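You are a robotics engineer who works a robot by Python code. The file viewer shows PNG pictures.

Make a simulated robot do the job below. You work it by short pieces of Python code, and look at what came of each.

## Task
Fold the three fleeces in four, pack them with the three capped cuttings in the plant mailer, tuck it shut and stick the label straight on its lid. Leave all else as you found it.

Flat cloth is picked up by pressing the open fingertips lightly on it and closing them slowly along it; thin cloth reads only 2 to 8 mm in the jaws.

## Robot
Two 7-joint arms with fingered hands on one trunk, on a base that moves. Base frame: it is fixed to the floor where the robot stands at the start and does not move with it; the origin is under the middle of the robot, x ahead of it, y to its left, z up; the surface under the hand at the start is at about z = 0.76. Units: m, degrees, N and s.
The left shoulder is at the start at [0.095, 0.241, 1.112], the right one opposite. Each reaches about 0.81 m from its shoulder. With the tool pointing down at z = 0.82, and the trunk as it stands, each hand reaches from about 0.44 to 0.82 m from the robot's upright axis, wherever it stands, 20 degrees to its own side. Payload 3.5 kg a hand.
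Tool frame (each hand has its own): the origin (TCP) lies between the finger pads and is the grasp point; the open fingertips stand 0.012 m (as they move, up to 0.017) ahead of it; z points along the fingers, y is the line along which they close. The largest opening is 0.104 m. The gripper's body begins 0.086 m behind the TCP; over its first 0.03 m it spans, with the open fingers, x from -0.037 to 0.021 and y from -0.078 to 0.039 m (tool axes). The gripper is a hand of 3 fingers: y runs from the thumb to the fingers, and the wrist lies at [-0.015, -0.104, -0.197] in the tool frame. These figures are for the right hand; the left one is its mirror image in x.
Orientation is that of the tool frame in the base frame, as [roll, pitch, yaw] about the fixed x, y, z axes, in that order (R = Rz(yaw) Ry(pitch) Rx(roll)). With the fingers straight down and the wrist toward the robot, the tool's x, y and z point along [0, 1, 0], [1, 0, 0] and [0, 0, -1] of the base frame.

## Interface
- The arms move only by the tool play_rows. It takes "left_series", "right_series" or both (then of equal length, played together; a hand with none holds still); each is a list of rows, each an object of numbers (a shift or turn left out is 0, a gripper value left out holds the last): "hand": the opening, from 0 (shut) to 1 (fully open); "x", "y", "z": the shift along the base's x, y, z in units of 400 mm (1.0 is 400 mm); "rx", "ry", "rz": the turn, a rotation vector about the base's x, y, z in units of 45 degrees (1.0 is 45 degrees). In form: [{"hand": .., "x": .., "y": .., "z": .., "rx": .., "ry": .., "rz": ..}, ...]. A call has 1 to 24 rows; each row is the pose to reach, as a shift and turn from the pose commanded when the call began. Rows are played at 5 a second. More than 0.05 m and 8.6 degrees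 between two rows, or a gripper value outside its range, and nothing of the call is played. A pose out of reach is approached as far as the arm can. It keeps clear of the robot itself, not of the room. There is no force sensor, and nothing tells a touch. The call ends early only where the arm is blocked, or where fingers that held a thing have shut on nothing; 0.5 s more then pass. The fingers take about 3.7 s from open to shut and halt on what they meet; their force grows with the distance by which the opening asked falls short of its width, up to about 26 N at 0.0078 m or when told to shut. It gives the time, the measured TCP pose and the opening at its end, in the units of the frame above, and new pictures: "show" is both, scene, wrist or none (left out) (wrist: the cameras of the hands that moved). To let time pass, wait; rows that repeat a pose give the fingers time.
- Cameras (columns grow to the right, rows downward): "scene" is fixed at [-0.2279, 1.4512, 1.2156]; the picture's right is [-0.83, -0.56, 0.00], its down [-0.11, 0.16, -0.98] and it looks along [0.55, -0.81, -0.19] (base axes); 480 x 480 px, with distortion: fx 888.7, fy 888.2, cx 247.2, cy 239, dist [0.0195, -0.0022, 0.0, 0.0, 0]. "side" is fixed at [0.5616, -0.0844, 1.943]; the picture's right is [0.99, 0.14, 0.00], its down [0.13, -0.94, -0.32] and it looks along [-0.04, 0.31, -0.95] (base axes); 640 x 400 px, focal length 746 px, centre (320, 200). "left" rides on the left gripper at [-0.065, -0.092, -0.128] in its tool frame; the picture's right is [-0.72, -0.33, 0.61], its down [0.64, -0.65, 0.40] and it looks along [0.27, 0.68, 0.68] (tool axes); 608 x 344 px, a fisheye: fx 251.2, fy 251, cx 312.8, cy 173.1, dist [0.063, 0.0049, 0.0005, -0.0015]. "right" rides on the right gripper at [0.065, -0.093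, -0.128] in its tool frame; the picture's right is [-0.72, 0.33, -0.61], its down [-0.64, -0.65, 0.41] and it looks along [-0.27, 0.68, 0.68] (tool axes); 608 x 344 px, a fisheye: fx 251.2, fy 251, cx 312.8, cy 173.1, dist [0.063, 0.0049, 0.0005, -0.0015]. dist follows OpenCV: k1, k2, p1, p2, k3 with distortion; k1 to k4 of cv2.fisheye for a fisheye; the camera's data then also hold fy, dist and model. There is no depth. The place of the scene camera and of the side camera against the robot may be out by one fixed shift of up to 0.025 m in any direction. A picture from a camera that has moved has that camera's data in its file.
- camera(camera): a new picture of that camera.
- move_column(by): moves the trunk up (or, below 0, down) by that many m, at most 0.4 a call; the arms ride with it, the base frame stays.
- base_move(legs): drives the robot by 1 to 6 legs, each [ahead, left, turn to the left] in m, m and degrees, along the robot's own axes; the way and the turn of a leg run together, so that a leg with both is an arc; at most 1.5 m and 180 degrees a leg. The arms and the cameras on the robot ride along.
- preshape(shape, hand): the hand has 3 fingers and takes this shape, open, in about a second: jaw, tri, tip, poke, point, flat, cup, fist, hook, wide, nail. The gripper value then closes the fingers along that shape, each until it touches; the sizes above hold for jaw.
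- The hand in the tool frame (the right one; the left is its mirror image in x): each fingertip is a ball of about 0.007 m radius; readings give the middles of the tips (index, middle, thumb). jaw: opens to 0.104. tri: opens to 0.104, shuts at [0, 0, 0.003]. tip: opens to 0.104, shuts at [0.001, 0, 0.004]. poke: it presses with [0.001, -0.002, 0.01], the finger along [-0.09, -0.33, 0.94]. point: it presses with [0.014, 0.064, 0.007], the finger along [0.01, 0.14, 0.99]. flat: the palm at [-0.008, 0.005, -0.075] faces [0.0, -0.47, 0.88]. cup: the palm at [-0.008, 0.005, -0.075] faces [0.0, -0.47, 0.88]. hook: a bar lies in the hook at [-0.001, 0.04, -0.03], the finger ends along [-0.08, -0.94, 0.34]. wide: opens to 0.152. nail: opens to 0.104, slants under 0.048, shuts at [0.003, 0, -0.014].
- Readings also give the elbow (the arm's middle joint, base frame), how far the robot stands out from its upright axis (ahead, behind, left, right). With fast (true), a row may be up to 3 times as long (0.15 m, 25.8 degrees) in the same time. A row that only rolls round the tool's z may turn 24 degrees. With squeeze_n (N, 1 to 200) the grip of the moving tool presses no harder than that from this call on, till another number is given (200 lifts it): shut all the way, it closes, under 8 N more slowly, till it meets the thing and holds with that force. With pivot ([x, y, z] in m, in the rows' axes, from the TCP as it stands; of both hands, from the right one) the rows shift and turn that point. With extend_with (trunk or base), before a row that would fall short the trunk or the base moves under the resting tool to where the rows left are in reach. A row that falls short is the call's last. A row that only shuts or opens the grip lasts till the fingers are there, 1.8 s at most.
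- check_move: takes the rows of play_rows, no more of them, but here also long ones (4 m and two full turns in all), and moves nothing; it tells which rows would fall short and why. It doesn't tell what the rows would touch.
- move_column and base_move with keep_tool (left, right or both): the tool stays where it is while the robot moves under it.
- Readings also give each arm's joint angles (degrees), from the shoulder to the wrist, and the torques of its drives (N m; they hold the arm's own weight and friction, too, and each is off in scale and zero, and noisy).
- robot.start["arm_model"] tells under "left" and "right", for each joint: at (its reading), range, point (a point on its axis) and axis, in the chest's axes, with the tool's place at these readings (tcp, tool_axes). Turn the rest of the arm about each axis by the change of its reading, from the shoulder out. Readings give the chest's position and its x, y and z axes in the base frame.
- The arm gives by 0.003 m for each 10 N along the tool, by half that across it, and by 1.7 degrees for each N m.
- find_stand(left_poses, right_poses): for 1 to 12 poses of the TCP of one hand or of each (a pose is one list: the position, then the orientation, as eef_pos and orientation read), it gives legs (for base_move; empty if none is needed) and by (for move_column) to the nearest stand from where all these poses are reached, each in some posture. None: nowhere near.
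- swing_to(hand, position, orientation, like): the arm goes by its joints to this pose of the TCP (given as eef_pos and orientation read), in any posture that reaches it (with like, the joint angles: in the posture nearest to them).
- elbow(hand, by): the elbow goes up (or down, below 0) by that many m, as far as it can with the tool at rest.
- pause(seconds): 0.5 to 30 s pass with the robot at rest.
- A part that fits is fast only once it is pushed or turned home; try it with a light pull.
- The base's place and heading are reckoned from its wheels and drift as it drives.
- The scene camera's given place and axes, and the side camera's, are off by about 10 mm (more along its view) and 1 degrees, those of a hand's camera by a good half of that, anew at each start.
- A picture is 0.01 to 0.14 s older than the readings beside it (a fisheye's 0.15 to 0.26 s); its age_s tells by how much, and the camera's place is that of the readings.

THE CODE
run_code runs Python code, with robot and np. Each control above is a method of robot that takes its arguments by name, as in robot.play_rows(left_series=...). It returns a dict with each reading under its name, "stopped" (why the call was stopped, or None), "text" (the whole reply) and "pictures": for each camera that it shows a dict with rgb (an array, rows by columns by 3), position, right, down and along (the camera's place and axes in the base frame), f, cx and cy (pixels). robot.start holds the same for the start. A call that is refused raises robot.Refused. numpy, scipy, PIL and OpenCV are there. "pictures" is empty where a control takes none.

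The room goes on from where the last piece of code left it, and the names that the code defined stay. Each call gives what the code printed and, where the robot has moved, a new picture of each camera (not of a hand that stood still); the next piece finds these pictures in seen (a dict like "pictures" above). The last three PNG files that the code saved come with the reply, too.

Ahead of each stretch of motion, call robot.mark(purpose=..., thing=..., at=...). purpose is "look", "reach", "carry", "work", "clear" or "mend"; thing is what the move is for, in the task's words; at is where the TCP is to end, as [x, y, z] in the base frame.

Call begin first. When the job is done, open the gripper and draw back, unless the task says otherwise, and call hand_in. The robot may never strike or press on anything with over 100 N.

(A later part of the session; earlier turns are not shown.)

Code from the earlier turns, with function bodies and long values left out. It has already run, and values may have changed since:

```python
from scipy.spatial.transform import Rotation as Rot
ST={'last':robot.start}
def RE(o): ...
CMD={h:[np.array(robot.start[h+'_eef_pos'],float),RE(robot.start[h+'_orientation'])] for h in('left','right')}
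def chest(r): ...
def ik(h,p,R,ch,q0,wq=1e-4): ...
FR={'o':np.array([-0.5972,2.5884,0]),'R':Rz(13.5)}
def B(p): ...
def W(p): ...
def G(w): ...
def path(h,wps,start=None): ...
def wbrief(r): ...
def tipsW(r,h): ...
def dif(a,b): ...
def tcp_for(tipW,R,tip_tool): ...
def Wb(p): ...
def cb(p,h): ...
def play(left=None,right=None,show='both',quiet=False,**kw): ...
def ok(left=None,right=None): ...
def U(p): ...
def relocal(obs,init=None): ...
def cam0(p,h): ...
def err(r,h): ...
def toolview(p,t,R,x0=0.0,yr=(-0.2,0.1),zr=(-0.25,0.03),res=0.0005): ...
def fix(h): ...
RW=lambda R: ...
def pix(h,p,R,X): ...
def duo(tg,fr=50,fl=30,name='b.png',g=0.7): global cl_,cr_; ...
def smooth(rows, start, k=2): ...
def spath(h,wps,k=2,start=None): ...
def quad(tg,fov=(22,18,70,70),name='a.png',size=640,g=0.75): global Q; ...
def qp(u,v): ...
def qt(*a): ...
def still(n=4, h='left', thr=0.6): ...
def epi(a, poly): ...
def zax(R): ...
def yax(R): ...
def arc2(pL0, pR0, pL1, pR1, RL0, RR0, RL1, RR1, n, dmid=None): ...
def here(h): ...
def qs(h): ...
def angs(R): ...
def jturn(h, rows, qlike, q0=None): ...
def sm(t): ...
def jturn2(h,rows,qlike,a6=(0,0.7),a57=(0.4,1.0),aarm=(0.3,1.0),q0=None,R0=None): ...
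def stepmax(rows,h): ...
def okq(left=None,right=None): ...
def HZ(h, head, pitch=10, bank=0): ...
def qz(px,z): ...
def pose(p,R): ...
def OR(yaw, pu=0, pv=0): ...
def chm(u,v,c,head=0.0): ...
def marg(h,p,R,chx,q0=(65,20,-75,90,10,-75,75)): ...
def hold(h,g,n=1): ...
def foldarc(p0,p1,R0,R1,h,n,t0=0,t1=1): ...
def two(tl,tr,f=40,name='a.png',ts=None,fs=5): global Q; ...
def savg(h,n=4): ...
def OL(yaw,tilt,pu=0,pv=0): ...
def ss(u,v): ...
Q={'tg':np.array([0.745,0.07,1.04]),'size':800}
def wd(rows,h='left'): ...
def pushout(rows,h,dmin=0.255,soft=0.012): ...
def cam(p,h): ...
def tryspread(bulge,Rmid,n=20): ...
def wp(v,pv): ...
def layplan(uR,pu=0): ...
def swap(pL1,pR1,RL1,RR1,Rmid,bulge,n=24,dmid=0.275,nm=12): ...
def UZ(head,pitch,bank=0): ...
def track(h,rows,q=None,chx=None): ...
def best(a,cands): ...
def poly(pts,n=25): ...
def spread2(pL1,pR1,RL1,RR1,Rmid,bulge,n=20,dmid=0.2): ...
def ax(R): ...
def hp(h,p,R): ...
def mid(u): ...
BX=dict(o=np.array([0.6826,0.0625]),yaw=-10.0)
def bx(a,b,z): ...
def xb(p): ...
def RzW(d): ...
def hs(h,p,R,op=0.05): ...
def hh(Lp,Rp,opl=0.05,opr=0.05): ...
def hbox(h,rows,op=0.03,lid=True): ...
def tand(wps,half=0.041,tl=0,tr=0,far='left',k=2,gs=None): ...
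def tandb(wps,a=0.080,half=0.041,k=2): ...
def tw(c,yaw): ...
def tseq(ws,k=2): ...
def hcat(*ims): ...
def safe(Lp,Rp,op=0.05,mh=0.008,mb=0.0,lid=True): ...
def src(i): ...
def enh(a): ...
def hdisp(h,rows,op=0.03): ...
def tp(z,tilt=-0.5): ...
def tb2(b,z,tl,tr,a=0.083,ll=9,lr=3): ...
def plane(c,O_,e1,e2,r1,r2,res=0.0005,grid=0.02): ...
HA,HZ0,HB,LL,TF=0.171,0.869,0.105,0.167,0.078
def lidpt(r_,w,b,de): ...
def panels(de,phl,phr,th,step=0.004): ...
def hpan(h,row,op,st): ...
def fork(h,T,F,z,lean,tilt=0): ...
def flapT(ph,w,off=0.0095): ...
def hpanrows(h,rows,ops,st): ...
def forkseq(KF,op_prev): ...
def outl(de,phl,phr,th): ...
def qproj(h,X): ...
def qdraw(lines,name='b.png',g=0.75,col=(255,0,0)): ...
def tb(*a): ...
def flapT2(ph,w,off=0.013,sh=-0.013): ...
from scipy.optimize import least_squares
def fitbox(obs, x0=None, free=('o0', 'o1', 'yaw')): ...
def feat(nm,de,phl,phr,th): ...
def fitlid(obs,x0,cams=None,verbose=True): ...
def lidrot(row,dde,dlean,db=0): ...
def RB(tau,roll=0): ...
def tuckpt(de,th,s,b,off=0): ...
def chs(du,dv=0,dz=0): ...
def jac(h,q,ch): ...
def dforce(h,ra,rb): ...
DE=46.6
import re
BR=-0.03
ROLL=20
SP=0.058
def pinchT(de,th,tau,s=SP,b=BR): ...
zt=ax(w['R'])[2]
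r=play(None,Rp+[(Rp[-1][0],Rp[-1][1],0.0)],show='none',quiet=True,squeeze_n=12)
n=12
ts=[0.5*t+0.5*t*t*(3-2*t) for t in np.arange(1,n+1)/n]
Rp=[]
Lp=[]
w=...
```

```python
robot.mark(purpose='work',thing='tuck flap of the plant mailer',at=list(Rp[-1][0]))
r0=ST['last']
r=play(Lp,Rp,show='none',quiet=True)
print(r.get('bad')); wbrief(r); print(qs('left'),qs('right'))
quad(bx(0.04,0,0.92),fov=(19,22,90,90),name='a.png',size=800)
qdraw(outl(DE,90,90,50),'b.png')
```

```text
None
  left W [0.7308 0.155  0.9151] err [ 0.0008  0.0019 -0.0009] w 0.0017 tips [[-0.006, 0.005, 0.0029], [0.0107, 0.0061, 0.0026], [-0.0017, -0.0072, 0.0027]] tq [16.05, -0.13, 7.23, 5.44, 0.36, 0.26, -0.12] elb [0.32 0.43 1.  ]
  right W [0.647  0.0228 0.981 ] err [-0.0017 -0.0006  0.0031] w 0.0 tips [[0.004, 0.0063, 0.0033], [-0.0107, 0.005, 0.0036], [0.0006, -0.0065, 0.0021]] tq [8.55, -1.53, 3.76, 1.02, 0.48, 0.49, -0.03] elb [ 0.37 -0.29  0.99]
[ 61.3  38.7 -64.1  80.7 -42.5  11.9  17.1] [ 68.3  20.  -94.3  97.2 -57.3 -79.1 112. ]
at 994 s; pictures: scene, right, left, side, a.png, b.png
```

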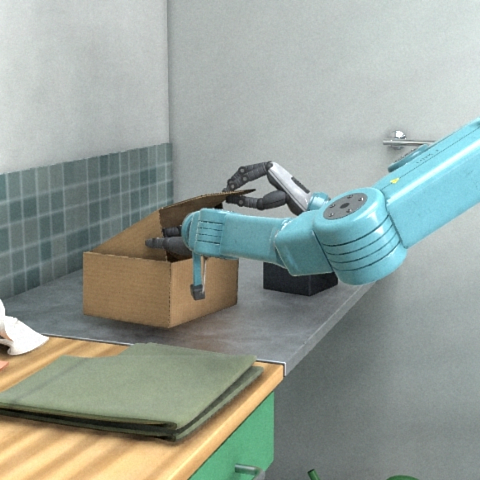

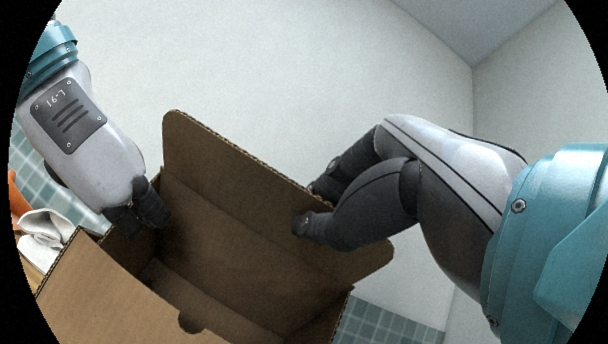

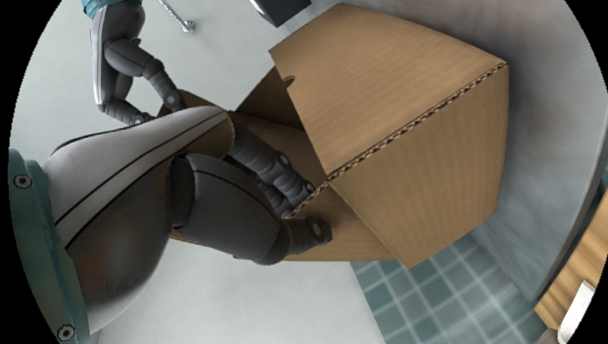

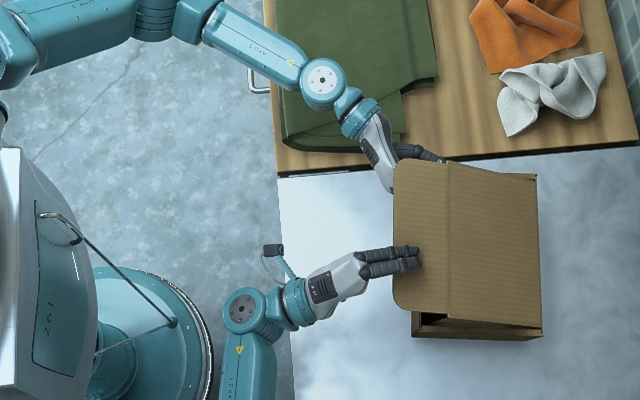

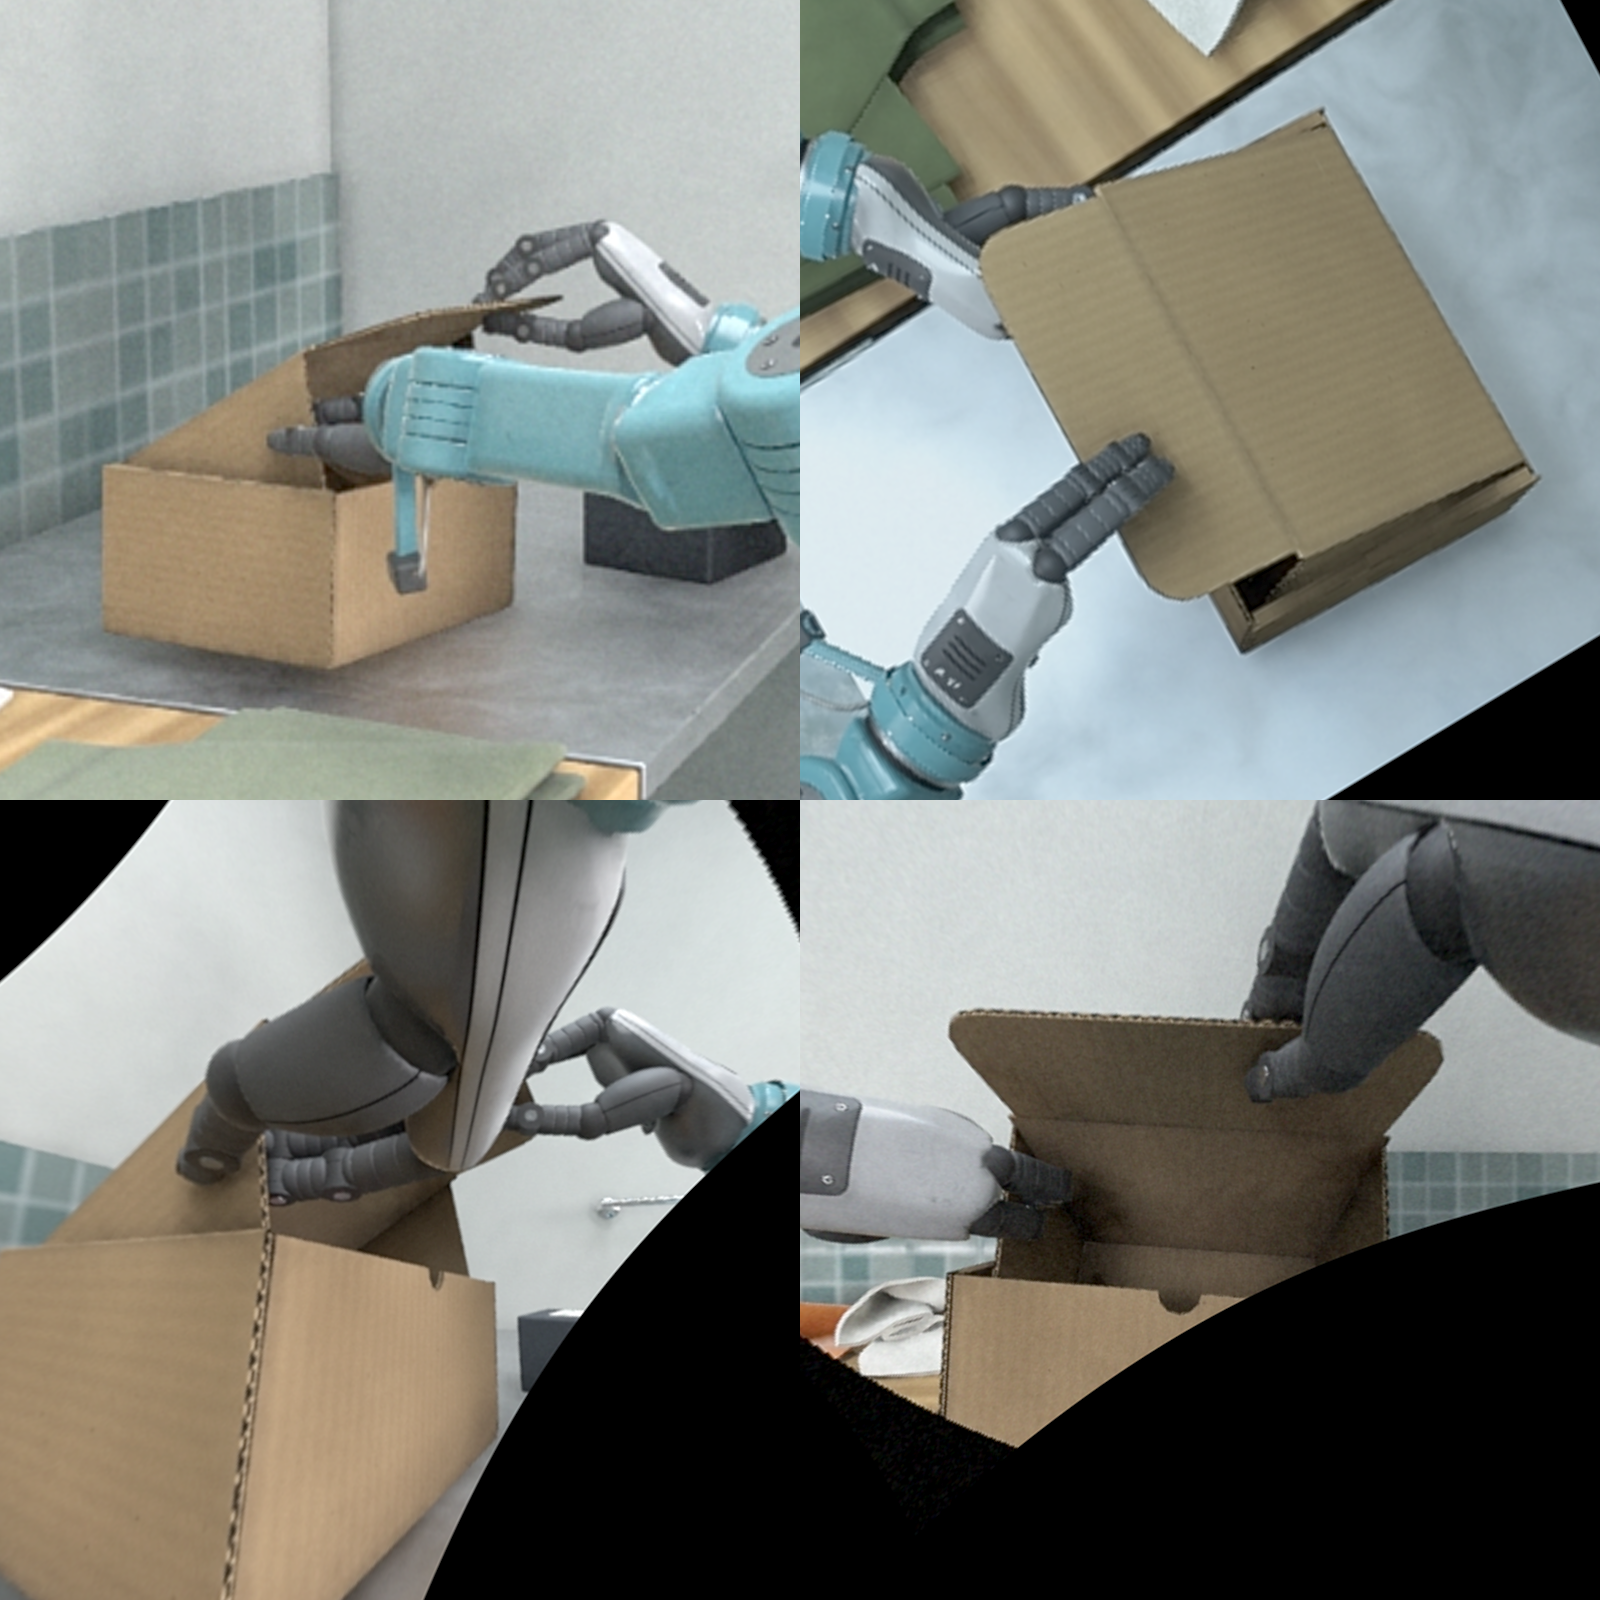

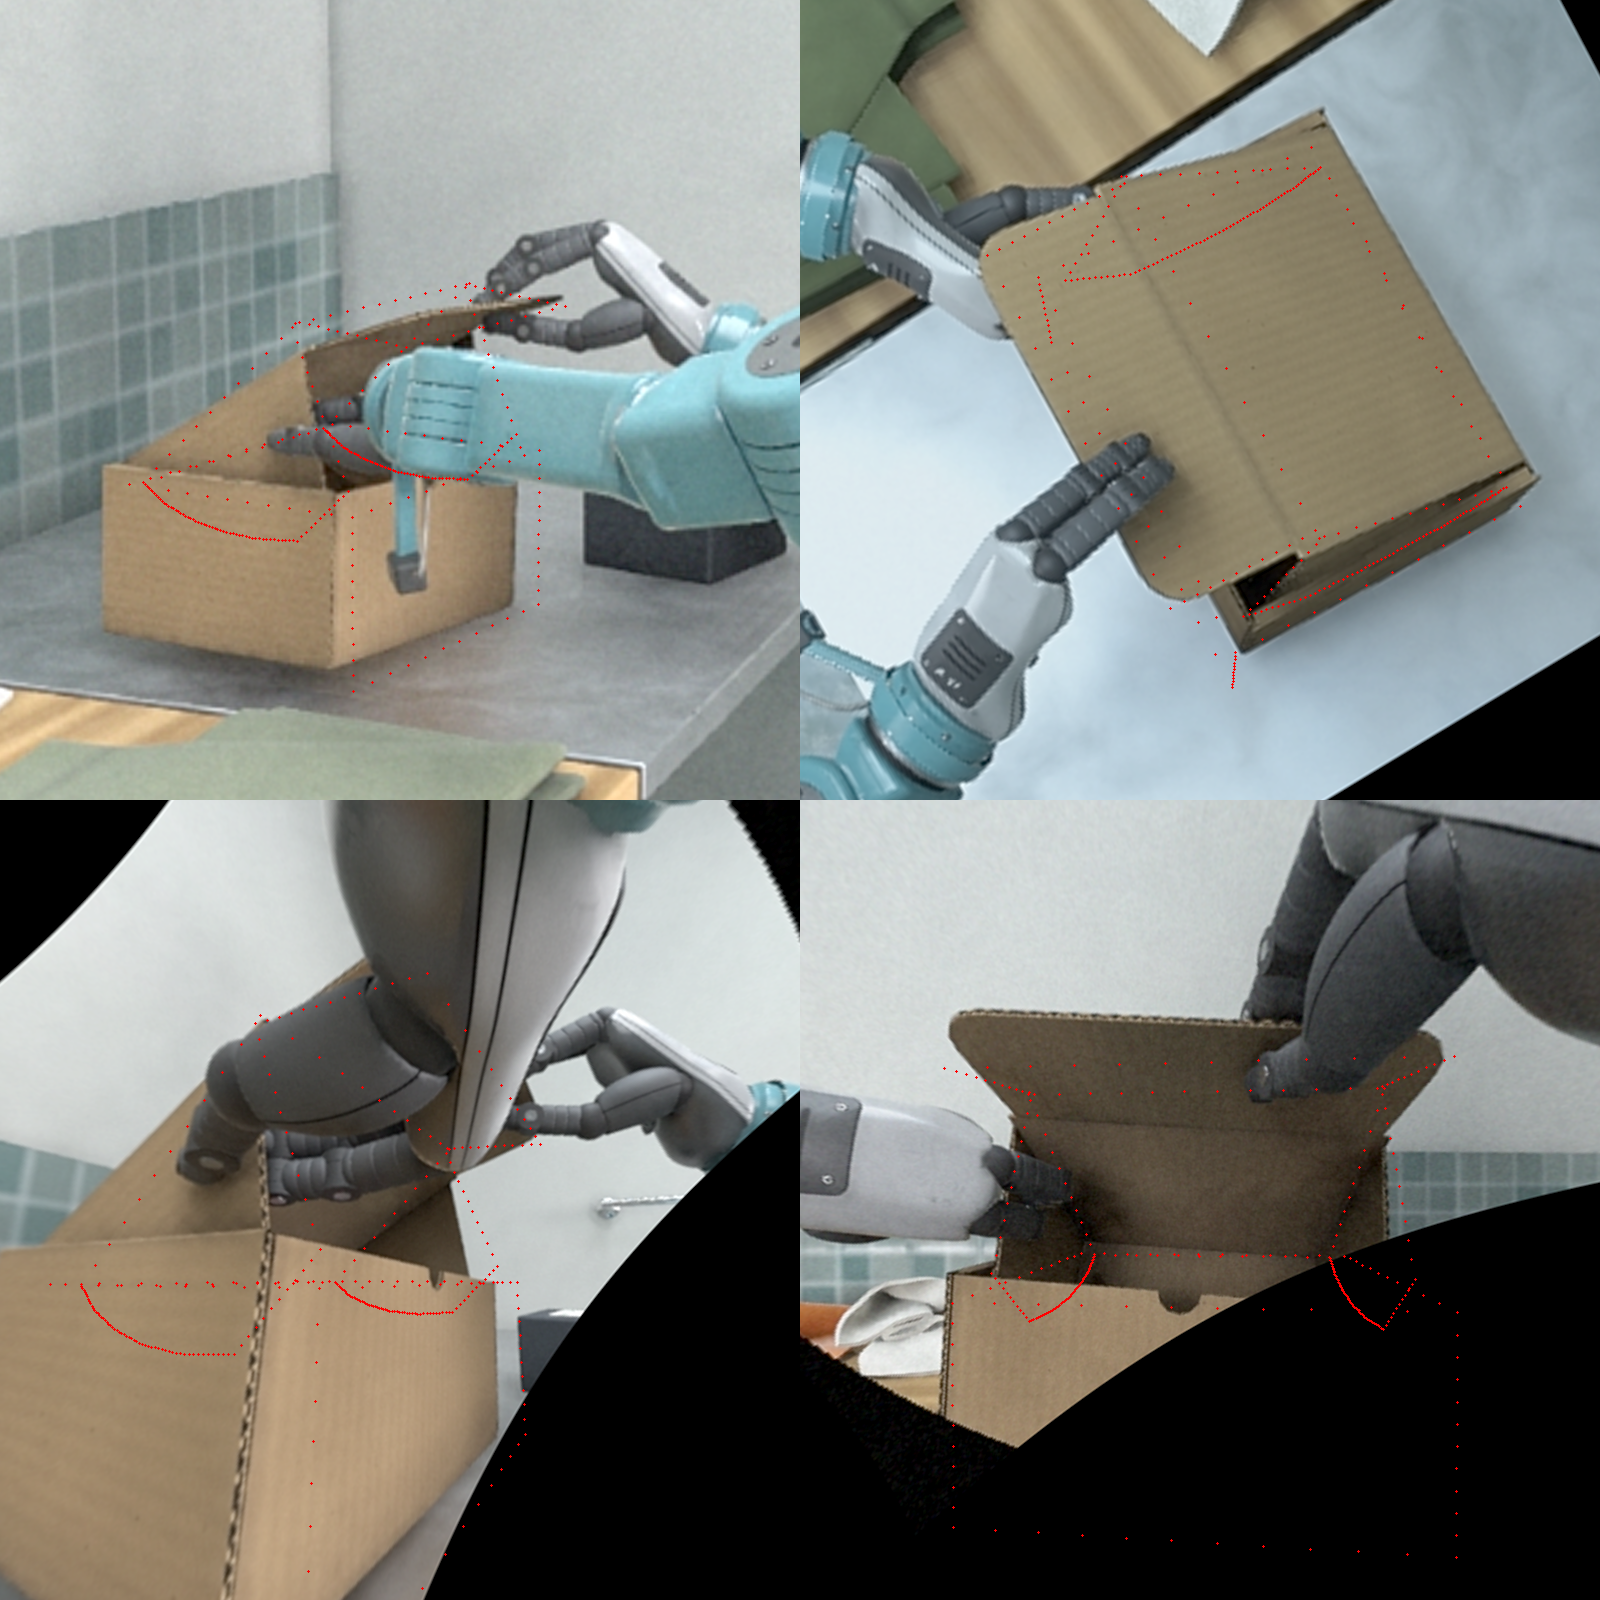

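```python
def boxX(x,P):
    # x: u,v,yaw,de,phl,phr,th,z,roll,pitch ; P box coords
    R_=Rot.from_euler('xyz',[x[8],x[9],x[2]],degrees=True); return R_.apply(np.array(P)-[0,0,0.76])+[x[0],x[1],0.76+x[7]]
def fit6(obs,x0,cams=None,wz=0.0):
    n=Q['size']
    def res(x):
        out=[]
        for nm,px in obs:
            h=[['scene','side'],['left','right']][int(px[1]//n)][int(px[0]//n)]
            if cams and h not in cams: continue
            if nm[0]=='E':
                t=np.radians(x[6]); P=[boxX(x,lidpt(LL+TF*np.cos(t),TF*np.sin(t),b,x[3])) for b in(-0.08,0.08)]
                uv,zz=qproj(h,np.array(P)); d=uv[1]-uv[0]; d/=np.linalg.norm(d); e=np.array(px)%n-uv[0]; k=np.tan(np.radians(Q[h][1]/2))*2/n*zz.mean()
                out.append((d[0]*e[1]-d[1]*e[0])*k*1000); continue
            uv,zz=qproj(h,boxX(x,feat(nm,*x[3:7]))); k=np.tan(np.radians(Q[h][1]/2))*2/n*zz[0]
            out+=list((uv[0]-np.array(px)%n)*k*1000)
        return np.array(out+list((np.array(x[3:7])-x0[3:7])*np.array([0.01,0.3,0.3,0.01]))+[x[7]*1000*wz,x[8]*wz*3,x[9]*wz*3])
    s=least_squares(res,x0,loss='soft_l1',f_scale=2); x=s.x
    print(cams,'o',x[:2].round(4),'yaw %.1f de %.1f ph %.0f %.0f th %.1f z %.4f roll %.1f pitch %.1f'%tuple(x[2:]),'rms',np.sqrt(np.mean(s.fun**2)).round(2),'corner z',[round(boxX(x,[a,b,0.76])[2]-0.76,3) for a,b in((0,.118),(0,-.118),(.172,.118),(.172,-.118))])
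    return x
obs=[('FLt',(336,492)),('FLb',(331,667)),('FRb',(514,603)),('BLt',(103,466)),('BLb',(103,630)),('CL',(302,351)),('E',(420,312)),('E',(540,297)),
('FRb',(1243,653)),('BRt',(1541,478)),('BLt',(1324,109)),('CL',(1097,186)),('CR',(1303,558)),('E',(1000,305)),('E',(1072,440)),('E',(1135,560)),
('FLt',(272,1233)),('FRt',(495,1283)),('FRb',(497,1437)),('CR',(455,1175)),('CL',(265,1019)),
('FLt',(948,1274)),('CL',(1008,1117)),('CR',(1390,1139)),('E',(990,1013)),('E',(1200,1020))]
x0=np.array([*BX['o'],BX['yaw'],56,90,90,20,0.005,3,0.])
for cs in(('scene','side'),('left','right'),None): x=fit6(obs,x0,cs)
def tolid(x,pW):
    R_=Rot.from_euler('xyz',[x[8],x[9],x[2]],degrees=True); p=R_.inv().apply(np.array(pW)-[x[0],x[1],0.76+x[7]])+[0,0,0.76]
    da,dz=p[0]-HA,p[2]-HZ0; t=np.radians(x[3]); r_=-da*np.sin(t)+dz*np.cos(t); w_=-da*np.cos(t)-dz*np.sin(t); t=np.radians(x[6])
    return dict(box=p.round(4),r=round(r_,4),w=round(w_,4),s=round((r_-LL)*np.cos(t)+w_*np.sin(t),4),off=round((r_-LL)*np.sin(t)-w_*np.cos(t),4))
for h in('left','right'):
    for t in tipsW(ST['last'],h): print(h,tolid(x,t))
    print(h,np.degrees((RE(ST['last'][h+'_orientation'])*CMD[h][1].inv()).as_rotvec()).round(2))
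```

```text
('scene', 'side') o [0.6776 0.0635] yaw -7.8 de 59.8 ph 90 90 th 10.5 z 0.0096 roll 3.3 pitch 0.6 rms 1.71 corner z [np.float64(0.016), np.float64(0.003), np.float64(0.015), np.float64(0.001)]
('left', 'right') o [0.6802 0.0663] yaw -7.7 de 58.6 ph 90 90 th 11.0 z 0.0068 roll 3.4 pitch -0.9 rms 1.81 corner z [np.float64(0.014), np.float64(-0.0), np.float64(0.016), np.float64(0.002)]
None o [0.6783 0.0649] yaw -7.7 de 59.1 ph 90 90 th 10.9 z 0.0081 roll 3.4 pitch 0.1 rms 2.1 corner z [np.float64(0.015), np.float64(0.001), np.float64(0.015), np.float64(0.001)]
left {'box': array([0.0414, 0.0995, 0.895 ]), 'r': np.float64(0.1245), 'w': np.float64(0.0443), 's': np.float64(-0.0333), 'off': np.float64(-0.0516)}
left {'box': array([0.0437, 0.099 , 0.9116]), 'r': np.float64(0.1311), 'w': np.float64(0.029), 's': np.float64(-0.0298), 'off': np.float64(-0.0352)}
left {'box': array([0.0424, 0.1118, 0.8988]), 'r': np.float64(0.1256), 'w': np.float64(0.0406), 's': np.float64(-0.033), 'off': np.float64(-0.0477)}
left [ 0.25  0.04 -0.04]
right {'box': array([-0.0222, -0.0283,  0.9805]), 'r': np.float64(0.223), 'w': np.float64(0.0037), 's': np.float64(0.0557), 'off': np.float64(0.007)}
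right {'box': array([-0.0177, -0.0422,  0.9786]), 'r': np.float64(0.2182), 'w': np.float64(0.003), 's': np.float64(0.0508), 'off': np.float64(0.0068)}
right {'box': array([-0.0256, -0.0325,  0.9684]), 'r': np.float64(0.2198), 'w': np.float64(0.0158), 's': np.float64(0.0548), 'off': np.float64(-0.0055)}
right [ 0.27 -0.4   0.05]
at 994 s; pictures: none, as the robot has not moved
```

```python
XF=x.copy(); BX['o']=np.array([0.679,0.0655]); BX['yaw']=-7.7
def chs2(du,dv,dpsi,dz=0):
    r=ST['last']; c=chest(r); o=np.array([*r['robot x, y, heading'][:2],0]); Rr=Rot.from_euler('z',dpsi,degrees=True)
    return (o+Rr.apply(c[0]-o)+FR['R'].apply([du,dv,dz]),Rr.as_matrix()@c[1])
print(W([*ST['last']['robot x, y, heading'][:2],0]),ST['last']['robot x, y, heading'])
def RL(lean,yaw=-90,tilt=0): return RzW(BX['yaw'])*OL(yaw,tilt,lean,0)
def goto_base(h,du,dv,dpsi,n=6):
    q=qs(h)
    for k in range(1,n+1): q,e=ik(h,CMD[h][0],CMD[h][1],chs2(du*k/n,dv*k/n,dpsi*k/n),q)
    return q,e
for du,dv,dpsi in((0.06,0,-15),(0.08,0,-20),(0.10,0,-12),(0.06,0.04,-25),(0.12,0,-20)):
    c=chs2(du,dv,dpsi); print('stand',du,dv,dpsi)
    q,e=goto_base('right',du,dv,dpsi); rows=[]; st=CMD['right']
    for de,th,tau in((53,5,80),(50,65,82),(50,105,60),(62,105,58)):
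        w=pinchT(de,th,tau,0.053); rows+=path('right',[w],start=st); st=rows[-1]
        t=track('right',rows,q,c)[-1]; print('   R',de,th,tau,np.round(t[0]),np.round(t[1],4),t[2].round(2),t[3].round(2))
    q,e=goto_base('left',du,dv,dpsi); rows=[]; st=CMD['left']
    for p,R_ in((bx(0.0,0.18,0.93),RL(75)),(bx(0.19,0.1,0.93),RL(20)),(bx(0.19,0.02,0.85),RL(18)),(bx(0.05,0.06,0.98),RL(40)),(bx(0.02,0.05,0.885),RL(35))):
        rows+=path('left',[dict(p=p,R=R_)],start=st); st=rows[-1]
        t=track('left',rows,q,c)[-1]; print('   L',np.round(xb(p),2),np.round(t[0]),np.round(t[1],4),t[2].round(2),t[3].round(2))
```

```text
[0.0383 0.0192 0.    ] [0.015, 0.0145, 13.4]
stand 0.06 0 -15
   R 53 5 80 [ 69.   2. -99.  87. -64. -74. 114.] 0.0 [ 0.37 -0.28  0.99] [ 0.46 -0.02  0.93]
   R 50 65 82 [  66.   -1. -103.   77.  -70.  -76.  123.] 0.0 [ 0.36 -0.26  0.97] [ 0.47 -0.02  0.88]
   R 50 105 60 [ 68.   1. -95.  84. -45. -66. 113.] 0.0 [ 0.37 -0.27  0.98] [ 0.48 -0.02  0.93]
   R 62 105 58 [ 65.   1. -97.  82. -47. -66. 115.] 0.0 [ 0.36 -0.27  0.97] [ 0.47 -0.02  0.9 ]
   L [-0.    0.18  0.93] [-15.  72.   7. 116. -36.   9.  20.] 0.0 [0.3  0.52 1.06] [0.53 0.37 1.  ]
   L [0.19 0.1  0.93] [ 94.  20. -52.  11. -86.  74.  74.] 0.0138 [0.54 0.24 1.13] [0.82 0.25 1.12]
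   L [0.19 0.02 0.85] [ 86.  12. -46.  11. -94.  65.  77.] 0.0196 [0.54 0.2  1.09] [0.81 0.17 1.04]
   L [0.05 0.06 0.98] [  60.   56.  -39.  106. -102.   59.  119.] 0.0 [0.45 0.43 1.05] [0.64 0.24 1.14]
   L [0.02 0.05 0.88] [  49.   56.  -42.  107. -106.   51.  120.] 0.0 [0.43 0.43 1.02] [0.62 0.23 1.06]
stand 0.08 0 -20
   R 53 5 80 [  68.   -3. -101.   87.  -64.  -73.  114.] 0.0 [ 0.37 -0.28  0.99] [ 0.46 -0.02  0.93]
   R 50 65 82 [  65.   -5. -105.   77.  -71.  -75.  123.] 0.0 [ 0.36 -0.26  0.97] [ 0.47 -0.02  0.88]
   R 50 105 60 [ 67.  -3. -97.  84. -46. -65. 112.] 0.0 [ 0.37 -0.27  0.98] [ 0.48 -0.02  0.93]
   R 62 105 58 [ 64.  -3. -99.  81. -47. -65. 115.] 0.0 [ 0.36 -0.27  0.97] [ 0.47 -0.02  0.9 ]
   L [-0.    0.18  0.93] [-41.  63.  32. 122. -41.  11.  22.] 0.0 [0.29 0.51 1.05] [0.53 0.37 1.  ]
   L [0.19 0.1  0.93] [-66. 146.  33.  39.   2.  58.  67.] 0.0 [0.57 0.28 1.19] [0.84 0.25 1.12]
   L [0.19 0.02 0.85] [-66. 147.  33.  61.   3.  32.  66.] 0.0328 [0.57 0.28 1.19] [0.8  0.18 1.05]
   L [0.05 0.06 0.98] [-21. 127.  10. 115.  -9.   5.  63.] 0.0 [0.47 0.4  1.29] [0.64 0.24 1.14]
   L [0.02 0.05 0.88] [-40. 123.  18. 116. -12.  -3.  59.] 0.0 [0.5  0.4  1.24] [0.62 0.23 1.06]
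stand 0.1 0 -12
   R 53 5 80 [  67.    7. -100.   99.  -65.  -81.  107.] 0.0 [ 0.42 -0.29  0.98] [ 0.46 -0.02  0.93]
   R 50 65 82 [  63.    5. -104.   89.  -71.  -82.  115.] 0.0 [ 0.41 -0.28  0.96] [ 0.47 -0.02  0.88]
   R 50 105 60 [ 65.   7. -96.  97. -46. -74. 108.] 0.0 [ 0.41 -0.29  0.97] [ 0.48 -0.02  0.93]
   R 62 105 58 [ 62.   7. -98.  94. -48. -74. 111.] 0.0 [ 0.4  -0.29  0.96] [ 0.47 -0.02  0.9 ]
   L [-0.    0.18  0.93] [-19.  72.   8. 122. -44.   6.  26.] 0.0 [0.31 0.53 1.06] [0.53 0.37 1.  ]
   L [0.19 0.1  0.93] [ 89.  25. -58.  31. -82.  75.  85.] 0.0 [0.56 0.29 1.11] [0.84 0.25 1.12]
   L [0.19 0.02 0.85] [ 86.   9. -58.  12. -82.  67.  78.] 0.0007 [0.56 0.2  1.09] [0.84 0.17 1.04]
   L [0.05 0.06 0.98] [  71.   61.  -56.  113. -101.   51.  128.] 0.0 [0.47 0.46 1.08] [0.64 0.24 1.14]
   L [0.02 0.05 0.88] [  61.   60.  -61.  114. -108.   43.  130.] 0.0 [0.46 0.46 1.05] [0.62 0.23 1.06]
stand 0.06 0.04 -25
   R 53 5 80 [  70.   -4. -101.   81.  -65.  -67.  122.] 0.0 [ 0.33 -0.26  1.  ] [ 0.46 -0.02  0.93]
   R 50 65 82 [  67.   -7. -105.   71.  -73.  -70.  131.] 0.0 [ 0.32 -0.24  0.98] [ 0.47 -0.02  0.88]
   R 50 105 60 [ 70.  -5. -98.  78. -46. -58. 118.] 0.0 [ 0.33 -0.25  1.  ] [ 0.48 -0.02  0.93]
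   R 62 105 58 [  67.   -5. -100.   76.  -48.  -58.  121.] 0.0 [ 0.32 -0.25  0.98] [ 0.47 -0.02  0.9 ]
   L [-0.    0.18  0.93] [-44.  63.  33. 124. -49.   5.  31.] 0.0 [0.31 0.53 1.06] [0.53 0.37 1.  ]
   L [0.19 0.1  0.93] [-66. 145.  29.  37.   5.  58.  68.] 0.0001 [0.57 0.29 1.19] [0.84 0.25 1.12]
   L [0.19 0.02 0.85] [-66. 147.  29.  58.   7.  33.  66.] 0.0321 [0.57 0.28 1.19] [0.8  0.18 1.05]
   L [0.05 0.06 0.98] [-20. 128.   8. 115.  -3.   2.  60.] 0.0 [0.48 0.41 1.3 ] [0.64 0.24 1.14]
   L [0.02 0.05 0.88] [-39. 123.  16. 116.  -7.  -5.  58.] 0.0 [0.51 0.41 1.24] [0.62 0.23 1.06]
stand 0.12 0 -20
   R 53 5 80 [  66.   -0. -102.   96.  -65.  -78.  109.] 0.0 [ 0.4  -0.29  0.98] [ 0.46 -0.02  0.93]
   R 50 65 82 [  63.   -2. -106.   86.  -72.  -79.  117.] 0.0 [ 0.39 -0.28  0.96] [ 0.47 -0.02  0.88]
   R 50 105 60 [ 64.  -0. -98.  93. -47. -71. 108.] 0.0 [ 0.4  -0.29  0.97] [ 0.48 -0.02  0.93]
   R 62 105 58 [  62.   -0. -100.   91.  -48.  -71.  111.] 0.0 [ 0.39 -0.28  0.96] [ 0.47 -0.02  0.9 ]
   L [-0.    0.18  0.93] [-49.  56.  38. 128. -47.  12.  25.] 0.0 [0.29 0.51 1.05] [0.53 0.37 1.  ]
   L [0.19 0.1  0.93] [-66. 131.  56.  63. -32.  50.  84.] 0.0 [0.59 0.35 1.19] [0.84 0.25 1.12]
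   L [0.19 0.02 0.85] [-66. 147.  33.  63.   1.  34.  68.] 0.0074 [0.61 0.28 1.19] [0.83 0.17 1.04]
   L [0.05 0.06 0.98] [-14. 127.   3. 125. -10.  -0.  63.] 0.0 [0.49 0.41 1.3 ] [0.64 0.24 1.14]
   L [0.02 0.05 0.88] [-35. 122.  11. 126. -14.  -9.  60.] 0.0 [0.53 0.41 1.25] [0.62 0.23 1.06]
at 994 s; pictures: none, as the robot has not moved
```

```python
bR=xb(W(ST['last']['right_eef_pos']))[1]; print(xb(here('right')),xb(here('left')),bR)
LEG=np.array([0.14,0.045,-22.])
def legT(k):
    th=np.radians(LEG[2]*k); s=np.sinc(th/2/np.pi); d=Rot.from_euler('z',th/2).apply([LEG[0]*k*s,LEG[1]*k*s,0]); return d,Rot.from_euler('z',th)
oB=np.array([*ST['last']['robot x, y, heading'][:2],0]); hd=Rot.from_euler('z',ST['last']['robot x, y, heading'][2],degrees=True)
def ride(row,k,inv=False):
    d,Rr=legT(k); d=hd.apply(d)
    if inv: return (oB+Rr.inv().apply(row[0]-oB-d),Rr.inv()*row[1],None)
    return (oB+d+Rr.apply(row[0]-oB),Rr*row[1],None)
post=(B(bx(0.19,0.04,0.965)),RL(20),None); pre=ride(post,1,True); print(W(pre[0]),xb(W(pre[0])))
w=pinchT(53,5,76,0.053,bR); RA=path('right',[dict(**w,n=5)])
p0=here('left'); R0=CMD['left'][1]; zt=ax(R0)[2]; ebv=np.array(bx(0,1,0))-np.array(bx(0,0,0))
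LA=[(CMD['left'][0],R0,None)]*5+[(CMD['left'][0],R0,G(0.02))]
LB=spath('left',[dict(p=p0-0.045*zt,R=R0,n=3),dict(p=p0-0.06*zt+0.06*ebv+[0,0,0.008],R=RL(66,-86),n=3),dict(p=W(pre[0]),R=pre[1],n=8,g0=G(0.02),g1=G(0.04))],2)
Lp=LA+LB; Rp=RA+[RA[-1]]*(len(Lp)-len(RA))
print(okq(Lp,Rp),stepmax(Lp,'left'),hbox('left',LB,0.025,False),hpanrows('left',LB,0.025,(53,90,90,5)),hh(Lp,Rp,0.03,0.003).min())
sw=[ride(pre,k) for k in np.linspace(0,1,9)]
print([xb(W(s_[0])).round(3) if hasattr(xb(W(s_[0])),'round') else xb(W(s_[0])) for s_ in sw][::2]); print(hpanrows('left',sw,0.04,(48,90,90,5)),hh(sw,[RA[-1]]*9,0.04,0.003))
for t in track('left',Lp)[5::4]+track('left',Lp)[-1:]: print(np.round(t[0]),np.round(t[1],4),t[2].round(2),t[3].round(2))
```

```text
[-0.0243 -0.0462  0.9779] [0.0384 0.0938 0.916 ] -0.046623803326749313
[0.662 0.316 0.965] [-0.0504  0.246   0.965 ]
(True, '') (6.2, np.float64(0.02)) [0.028 0.031 0.037 0.043 0.048 0.054 0.064 0.074 0.084 0.093 0.103 0.113
 0.124 0.134] [-0.001  0.008  0.022  0.026  0.033  0.033  0.033  0.036  0.042  0.051
  0.061  0.072  0.081  0.09 ] 0.084
[array([-0.05 ,  0.246,  0.965]), array([0.017, 0.203, 0.965]), array([0.08 , 0.155, 0.965]), array([0.138, 0.1  , 0.965]), array([0.19 , 0.04 , 0.965])]
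[0.095 0.067 0.041 0.015 0.001 0.016 0.034 0.051 0.067] [0.217 0.194 0.173 0.155 0.142 0.135 0.134 0.14  0.152]
[ 61.  39. -64.  81. -42.  11.  17.] 0.0 [0.32 0.43 1.  ] [0.56 0.29 0.96]
[ 68.  52. -77.  96. -38.   4.  27.] 0.0 [0.3  0.48 1.05] [0.52 0.32 0.99]
[ 108.   57. -118.   97.  -29.    7.   55.] 0.0 [0.3  0.5  1.16] [0.53 0.36 1.06]
[ 130.   47. -142.   88.  -22.   24.   80.] 0.0 [0.32 0.47 1.24] [0.56 0.39 1.13]
[ 132.   42. -146.   78.  -19.   37.   89.] 0.0 [0.33 0.46 1.25] [0.58 0.4  1.16]
at 994 s; pictures: scene, side
```

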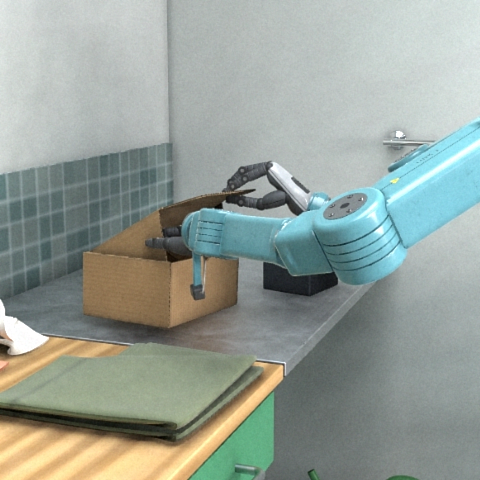

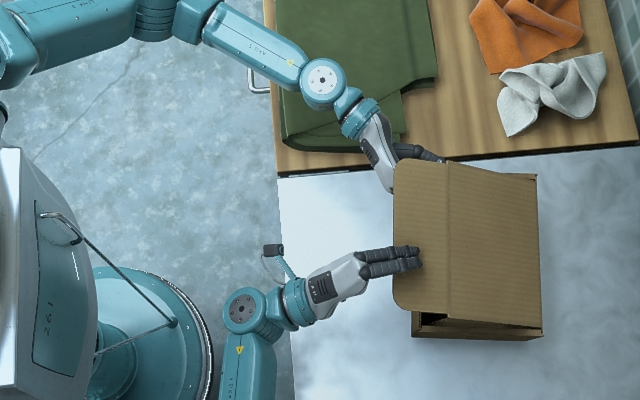

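```python
post=(B(bx(0.21,0.055,0.99)),RL(20),None); pre=ride(post,1,True)
bR=-0.034
w=pinchT(53,5,76,0.053,bR); RA=path('right',[dict(**w,n=5)])
p0=np.array(bx(0.0435,0.103,0.916))
LA=path('left',[dict(p=p0,R=R0,n=5)]); LA+=[(LA[-1][0],R0,G(0.02))]
LB=spath('left',[dict(p=p0-0.045*zt,R=R0,n=3),dict(p=p0-0.055*zt+0.06*ebv+[0,0,0.008],R=RL(66,-86),n=3),dict(p=W(pre[0]),R=pre[1],n=8,g0=G(0.02),g1=G(0.04))],2,start=LA[-1])
sw=[ride(pre,k) for k in np.linspace(0,1,9)]; print(hpanrows('left',sw,0.04,(48,90,90,5)),okq(LA+LB,RA+[RA[-1]]*15),hpanrows('left',LB,0.025,(53,90,90,5)))
robot.mark(purpose='mend',thing='plant mailer',at=list(RA[-1][0]))
r=play(LA[:5],RA,show='none',quiet=True); print(r.get('bad')); wbrief(r)
assert not r.get('bad')
quad(bx(0.04,0,0.90),fov=(19,22,90,90),name='a.png',size=700)
qdraw(outl(53,90,90,5),'a.png')
```

```text
[0.105 0.081 0.06  0.043 0.036 0.048 0.065 0.083 0.099] (True, '') [0.008 0.012 0.015 0.019 0.029 0.031 0.034 0.041 0.05  0.062 0.072 0.082
 0.094 0.107]
None
  left W [0.7365 0.1626 0.9159] err [ 0.0004  0.0009 -0.0001] w 0.001 tips [[-0.0075, 0.0047, 0.0032], [0.0113, 0.0049, 0.0032], [-0.0017, -0.0072, 0.0027]] tq [15.84, 0.18, 5.64, 4.84, 0.37, 0.25, -0.01] elb [0.32 0.43 1.  ]
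  right W [0.6635 0.0322 0.9987] err [-0.0009 -0.0002  0.0004] w 0.0 tips [[0.0069, 0.0058, 0.0049], [-0.0127, 0.0047, 0.0046], [0.0013, -0.0069, 0.0022]] tq [10.67, -1.89, 4.88, 2.23, -0.23, 0.05, 0.07] elb [ 0.38 -0.28  1.  ]
at 996 s; pictures: scene, right, left, side, a.png
```

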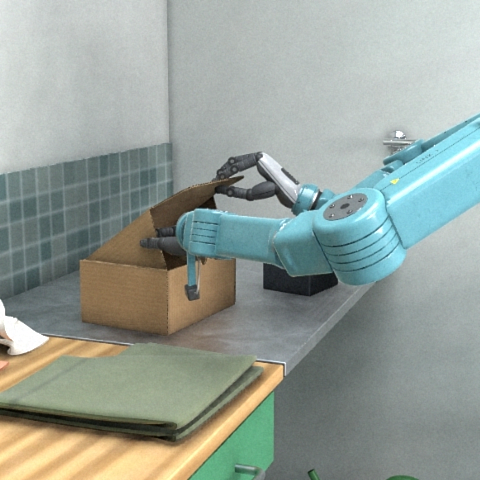

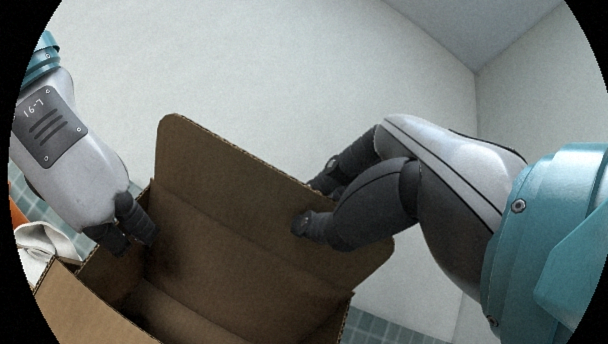

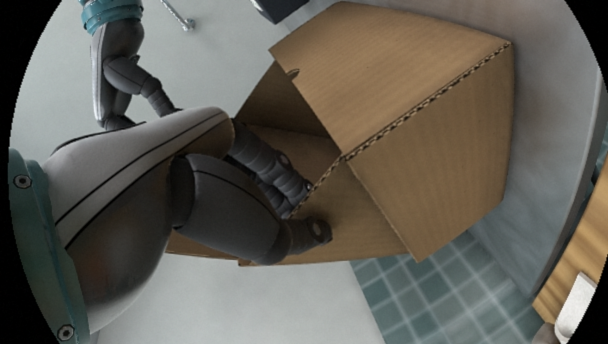

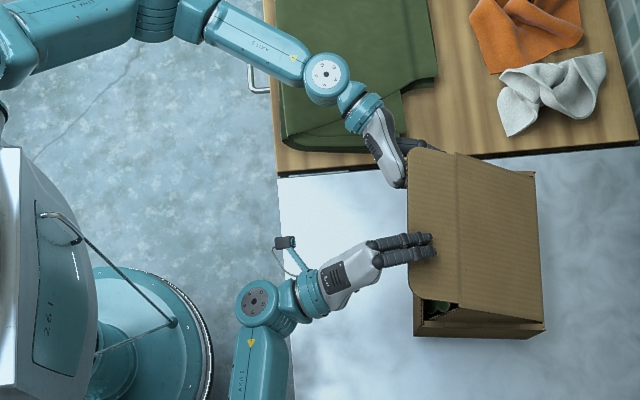

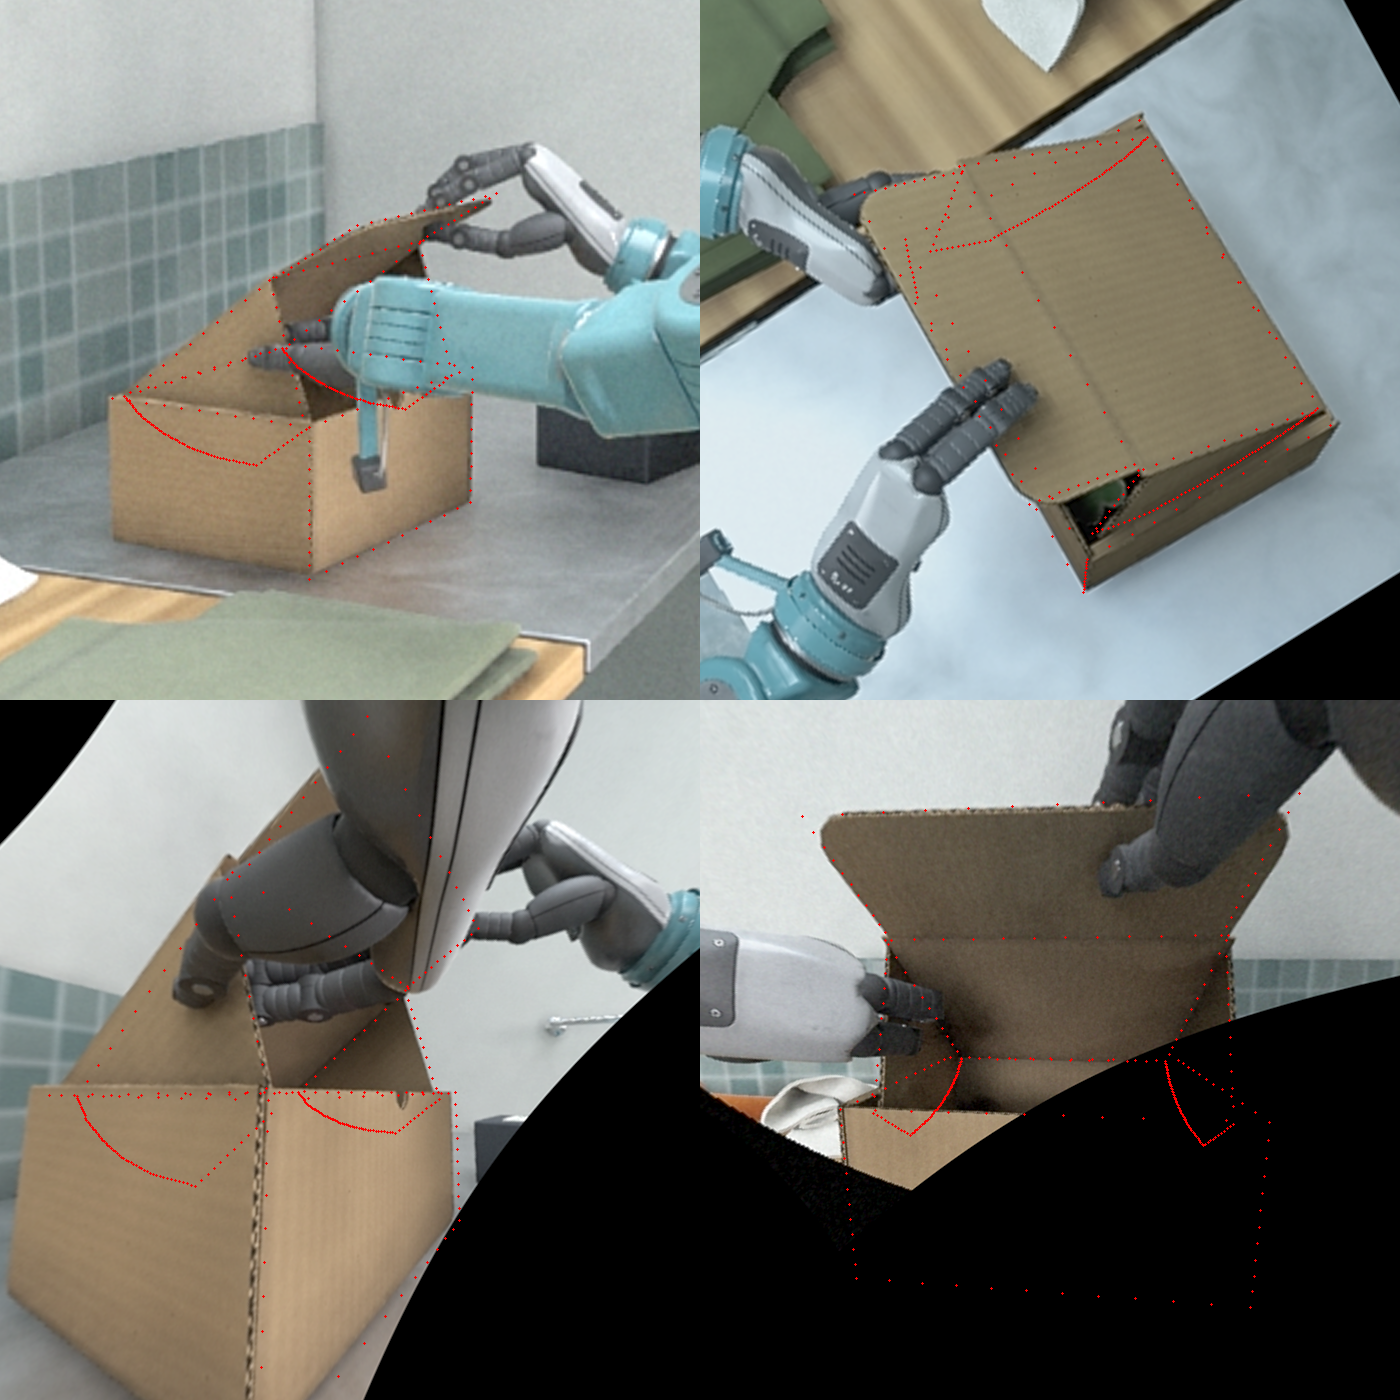

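```python
robot.mark(purpose='reach',thing='rear wall of the plant mailer',at=list(B(bx(0.19,0.02,0.85))))
r=play(LA[5:]+LB,None,show='none',quiet=True); print(r.get('bad')); wbrief(r); print(qs('left'))
assert not r.get('bad')
Rc=list(CMD['right']); rprev=r
quad(bx(0.04,0,0.90),fov=(19,22,70,90),name='a.png',size=700)
qdraw(outl(53,90,90,5),'a.png')
```

```text
None
  left W [0.6778 0.3356 0.9894] err [ 0.0001  0.0002 -0.0006] w 0.0392 tips [[-0.0063, 0.0276, 0.0041], [0.0106, 0.0275, 0.0038], [-0.0007, -0.028, 0.0037]] tq [15.14, -3.33, 5.05, -1.53, 0.38, -0.36, 0.04] elb [0.33 0.47 1.22]
  right W [0.6643 0.0321 0.9983] err [-0.0001 -0.0001  0.    ] w 0.0 tips [[0.0068, 0.0058, 0.0041], [-0.0109, 0.0049, 0.0035], [0.0013, -0.0069, 0.0022]] tq [11.23, -1.91, 5.29, 2.15, -0.45, -0.21, 0.05] elb [ 0.38 -0.28  1.  ]
[ 123.2   47.4 -125.1   69.8  -37.5   48.7   98. ]
at 1000 s; pictures: scene, left, side, a.png
```

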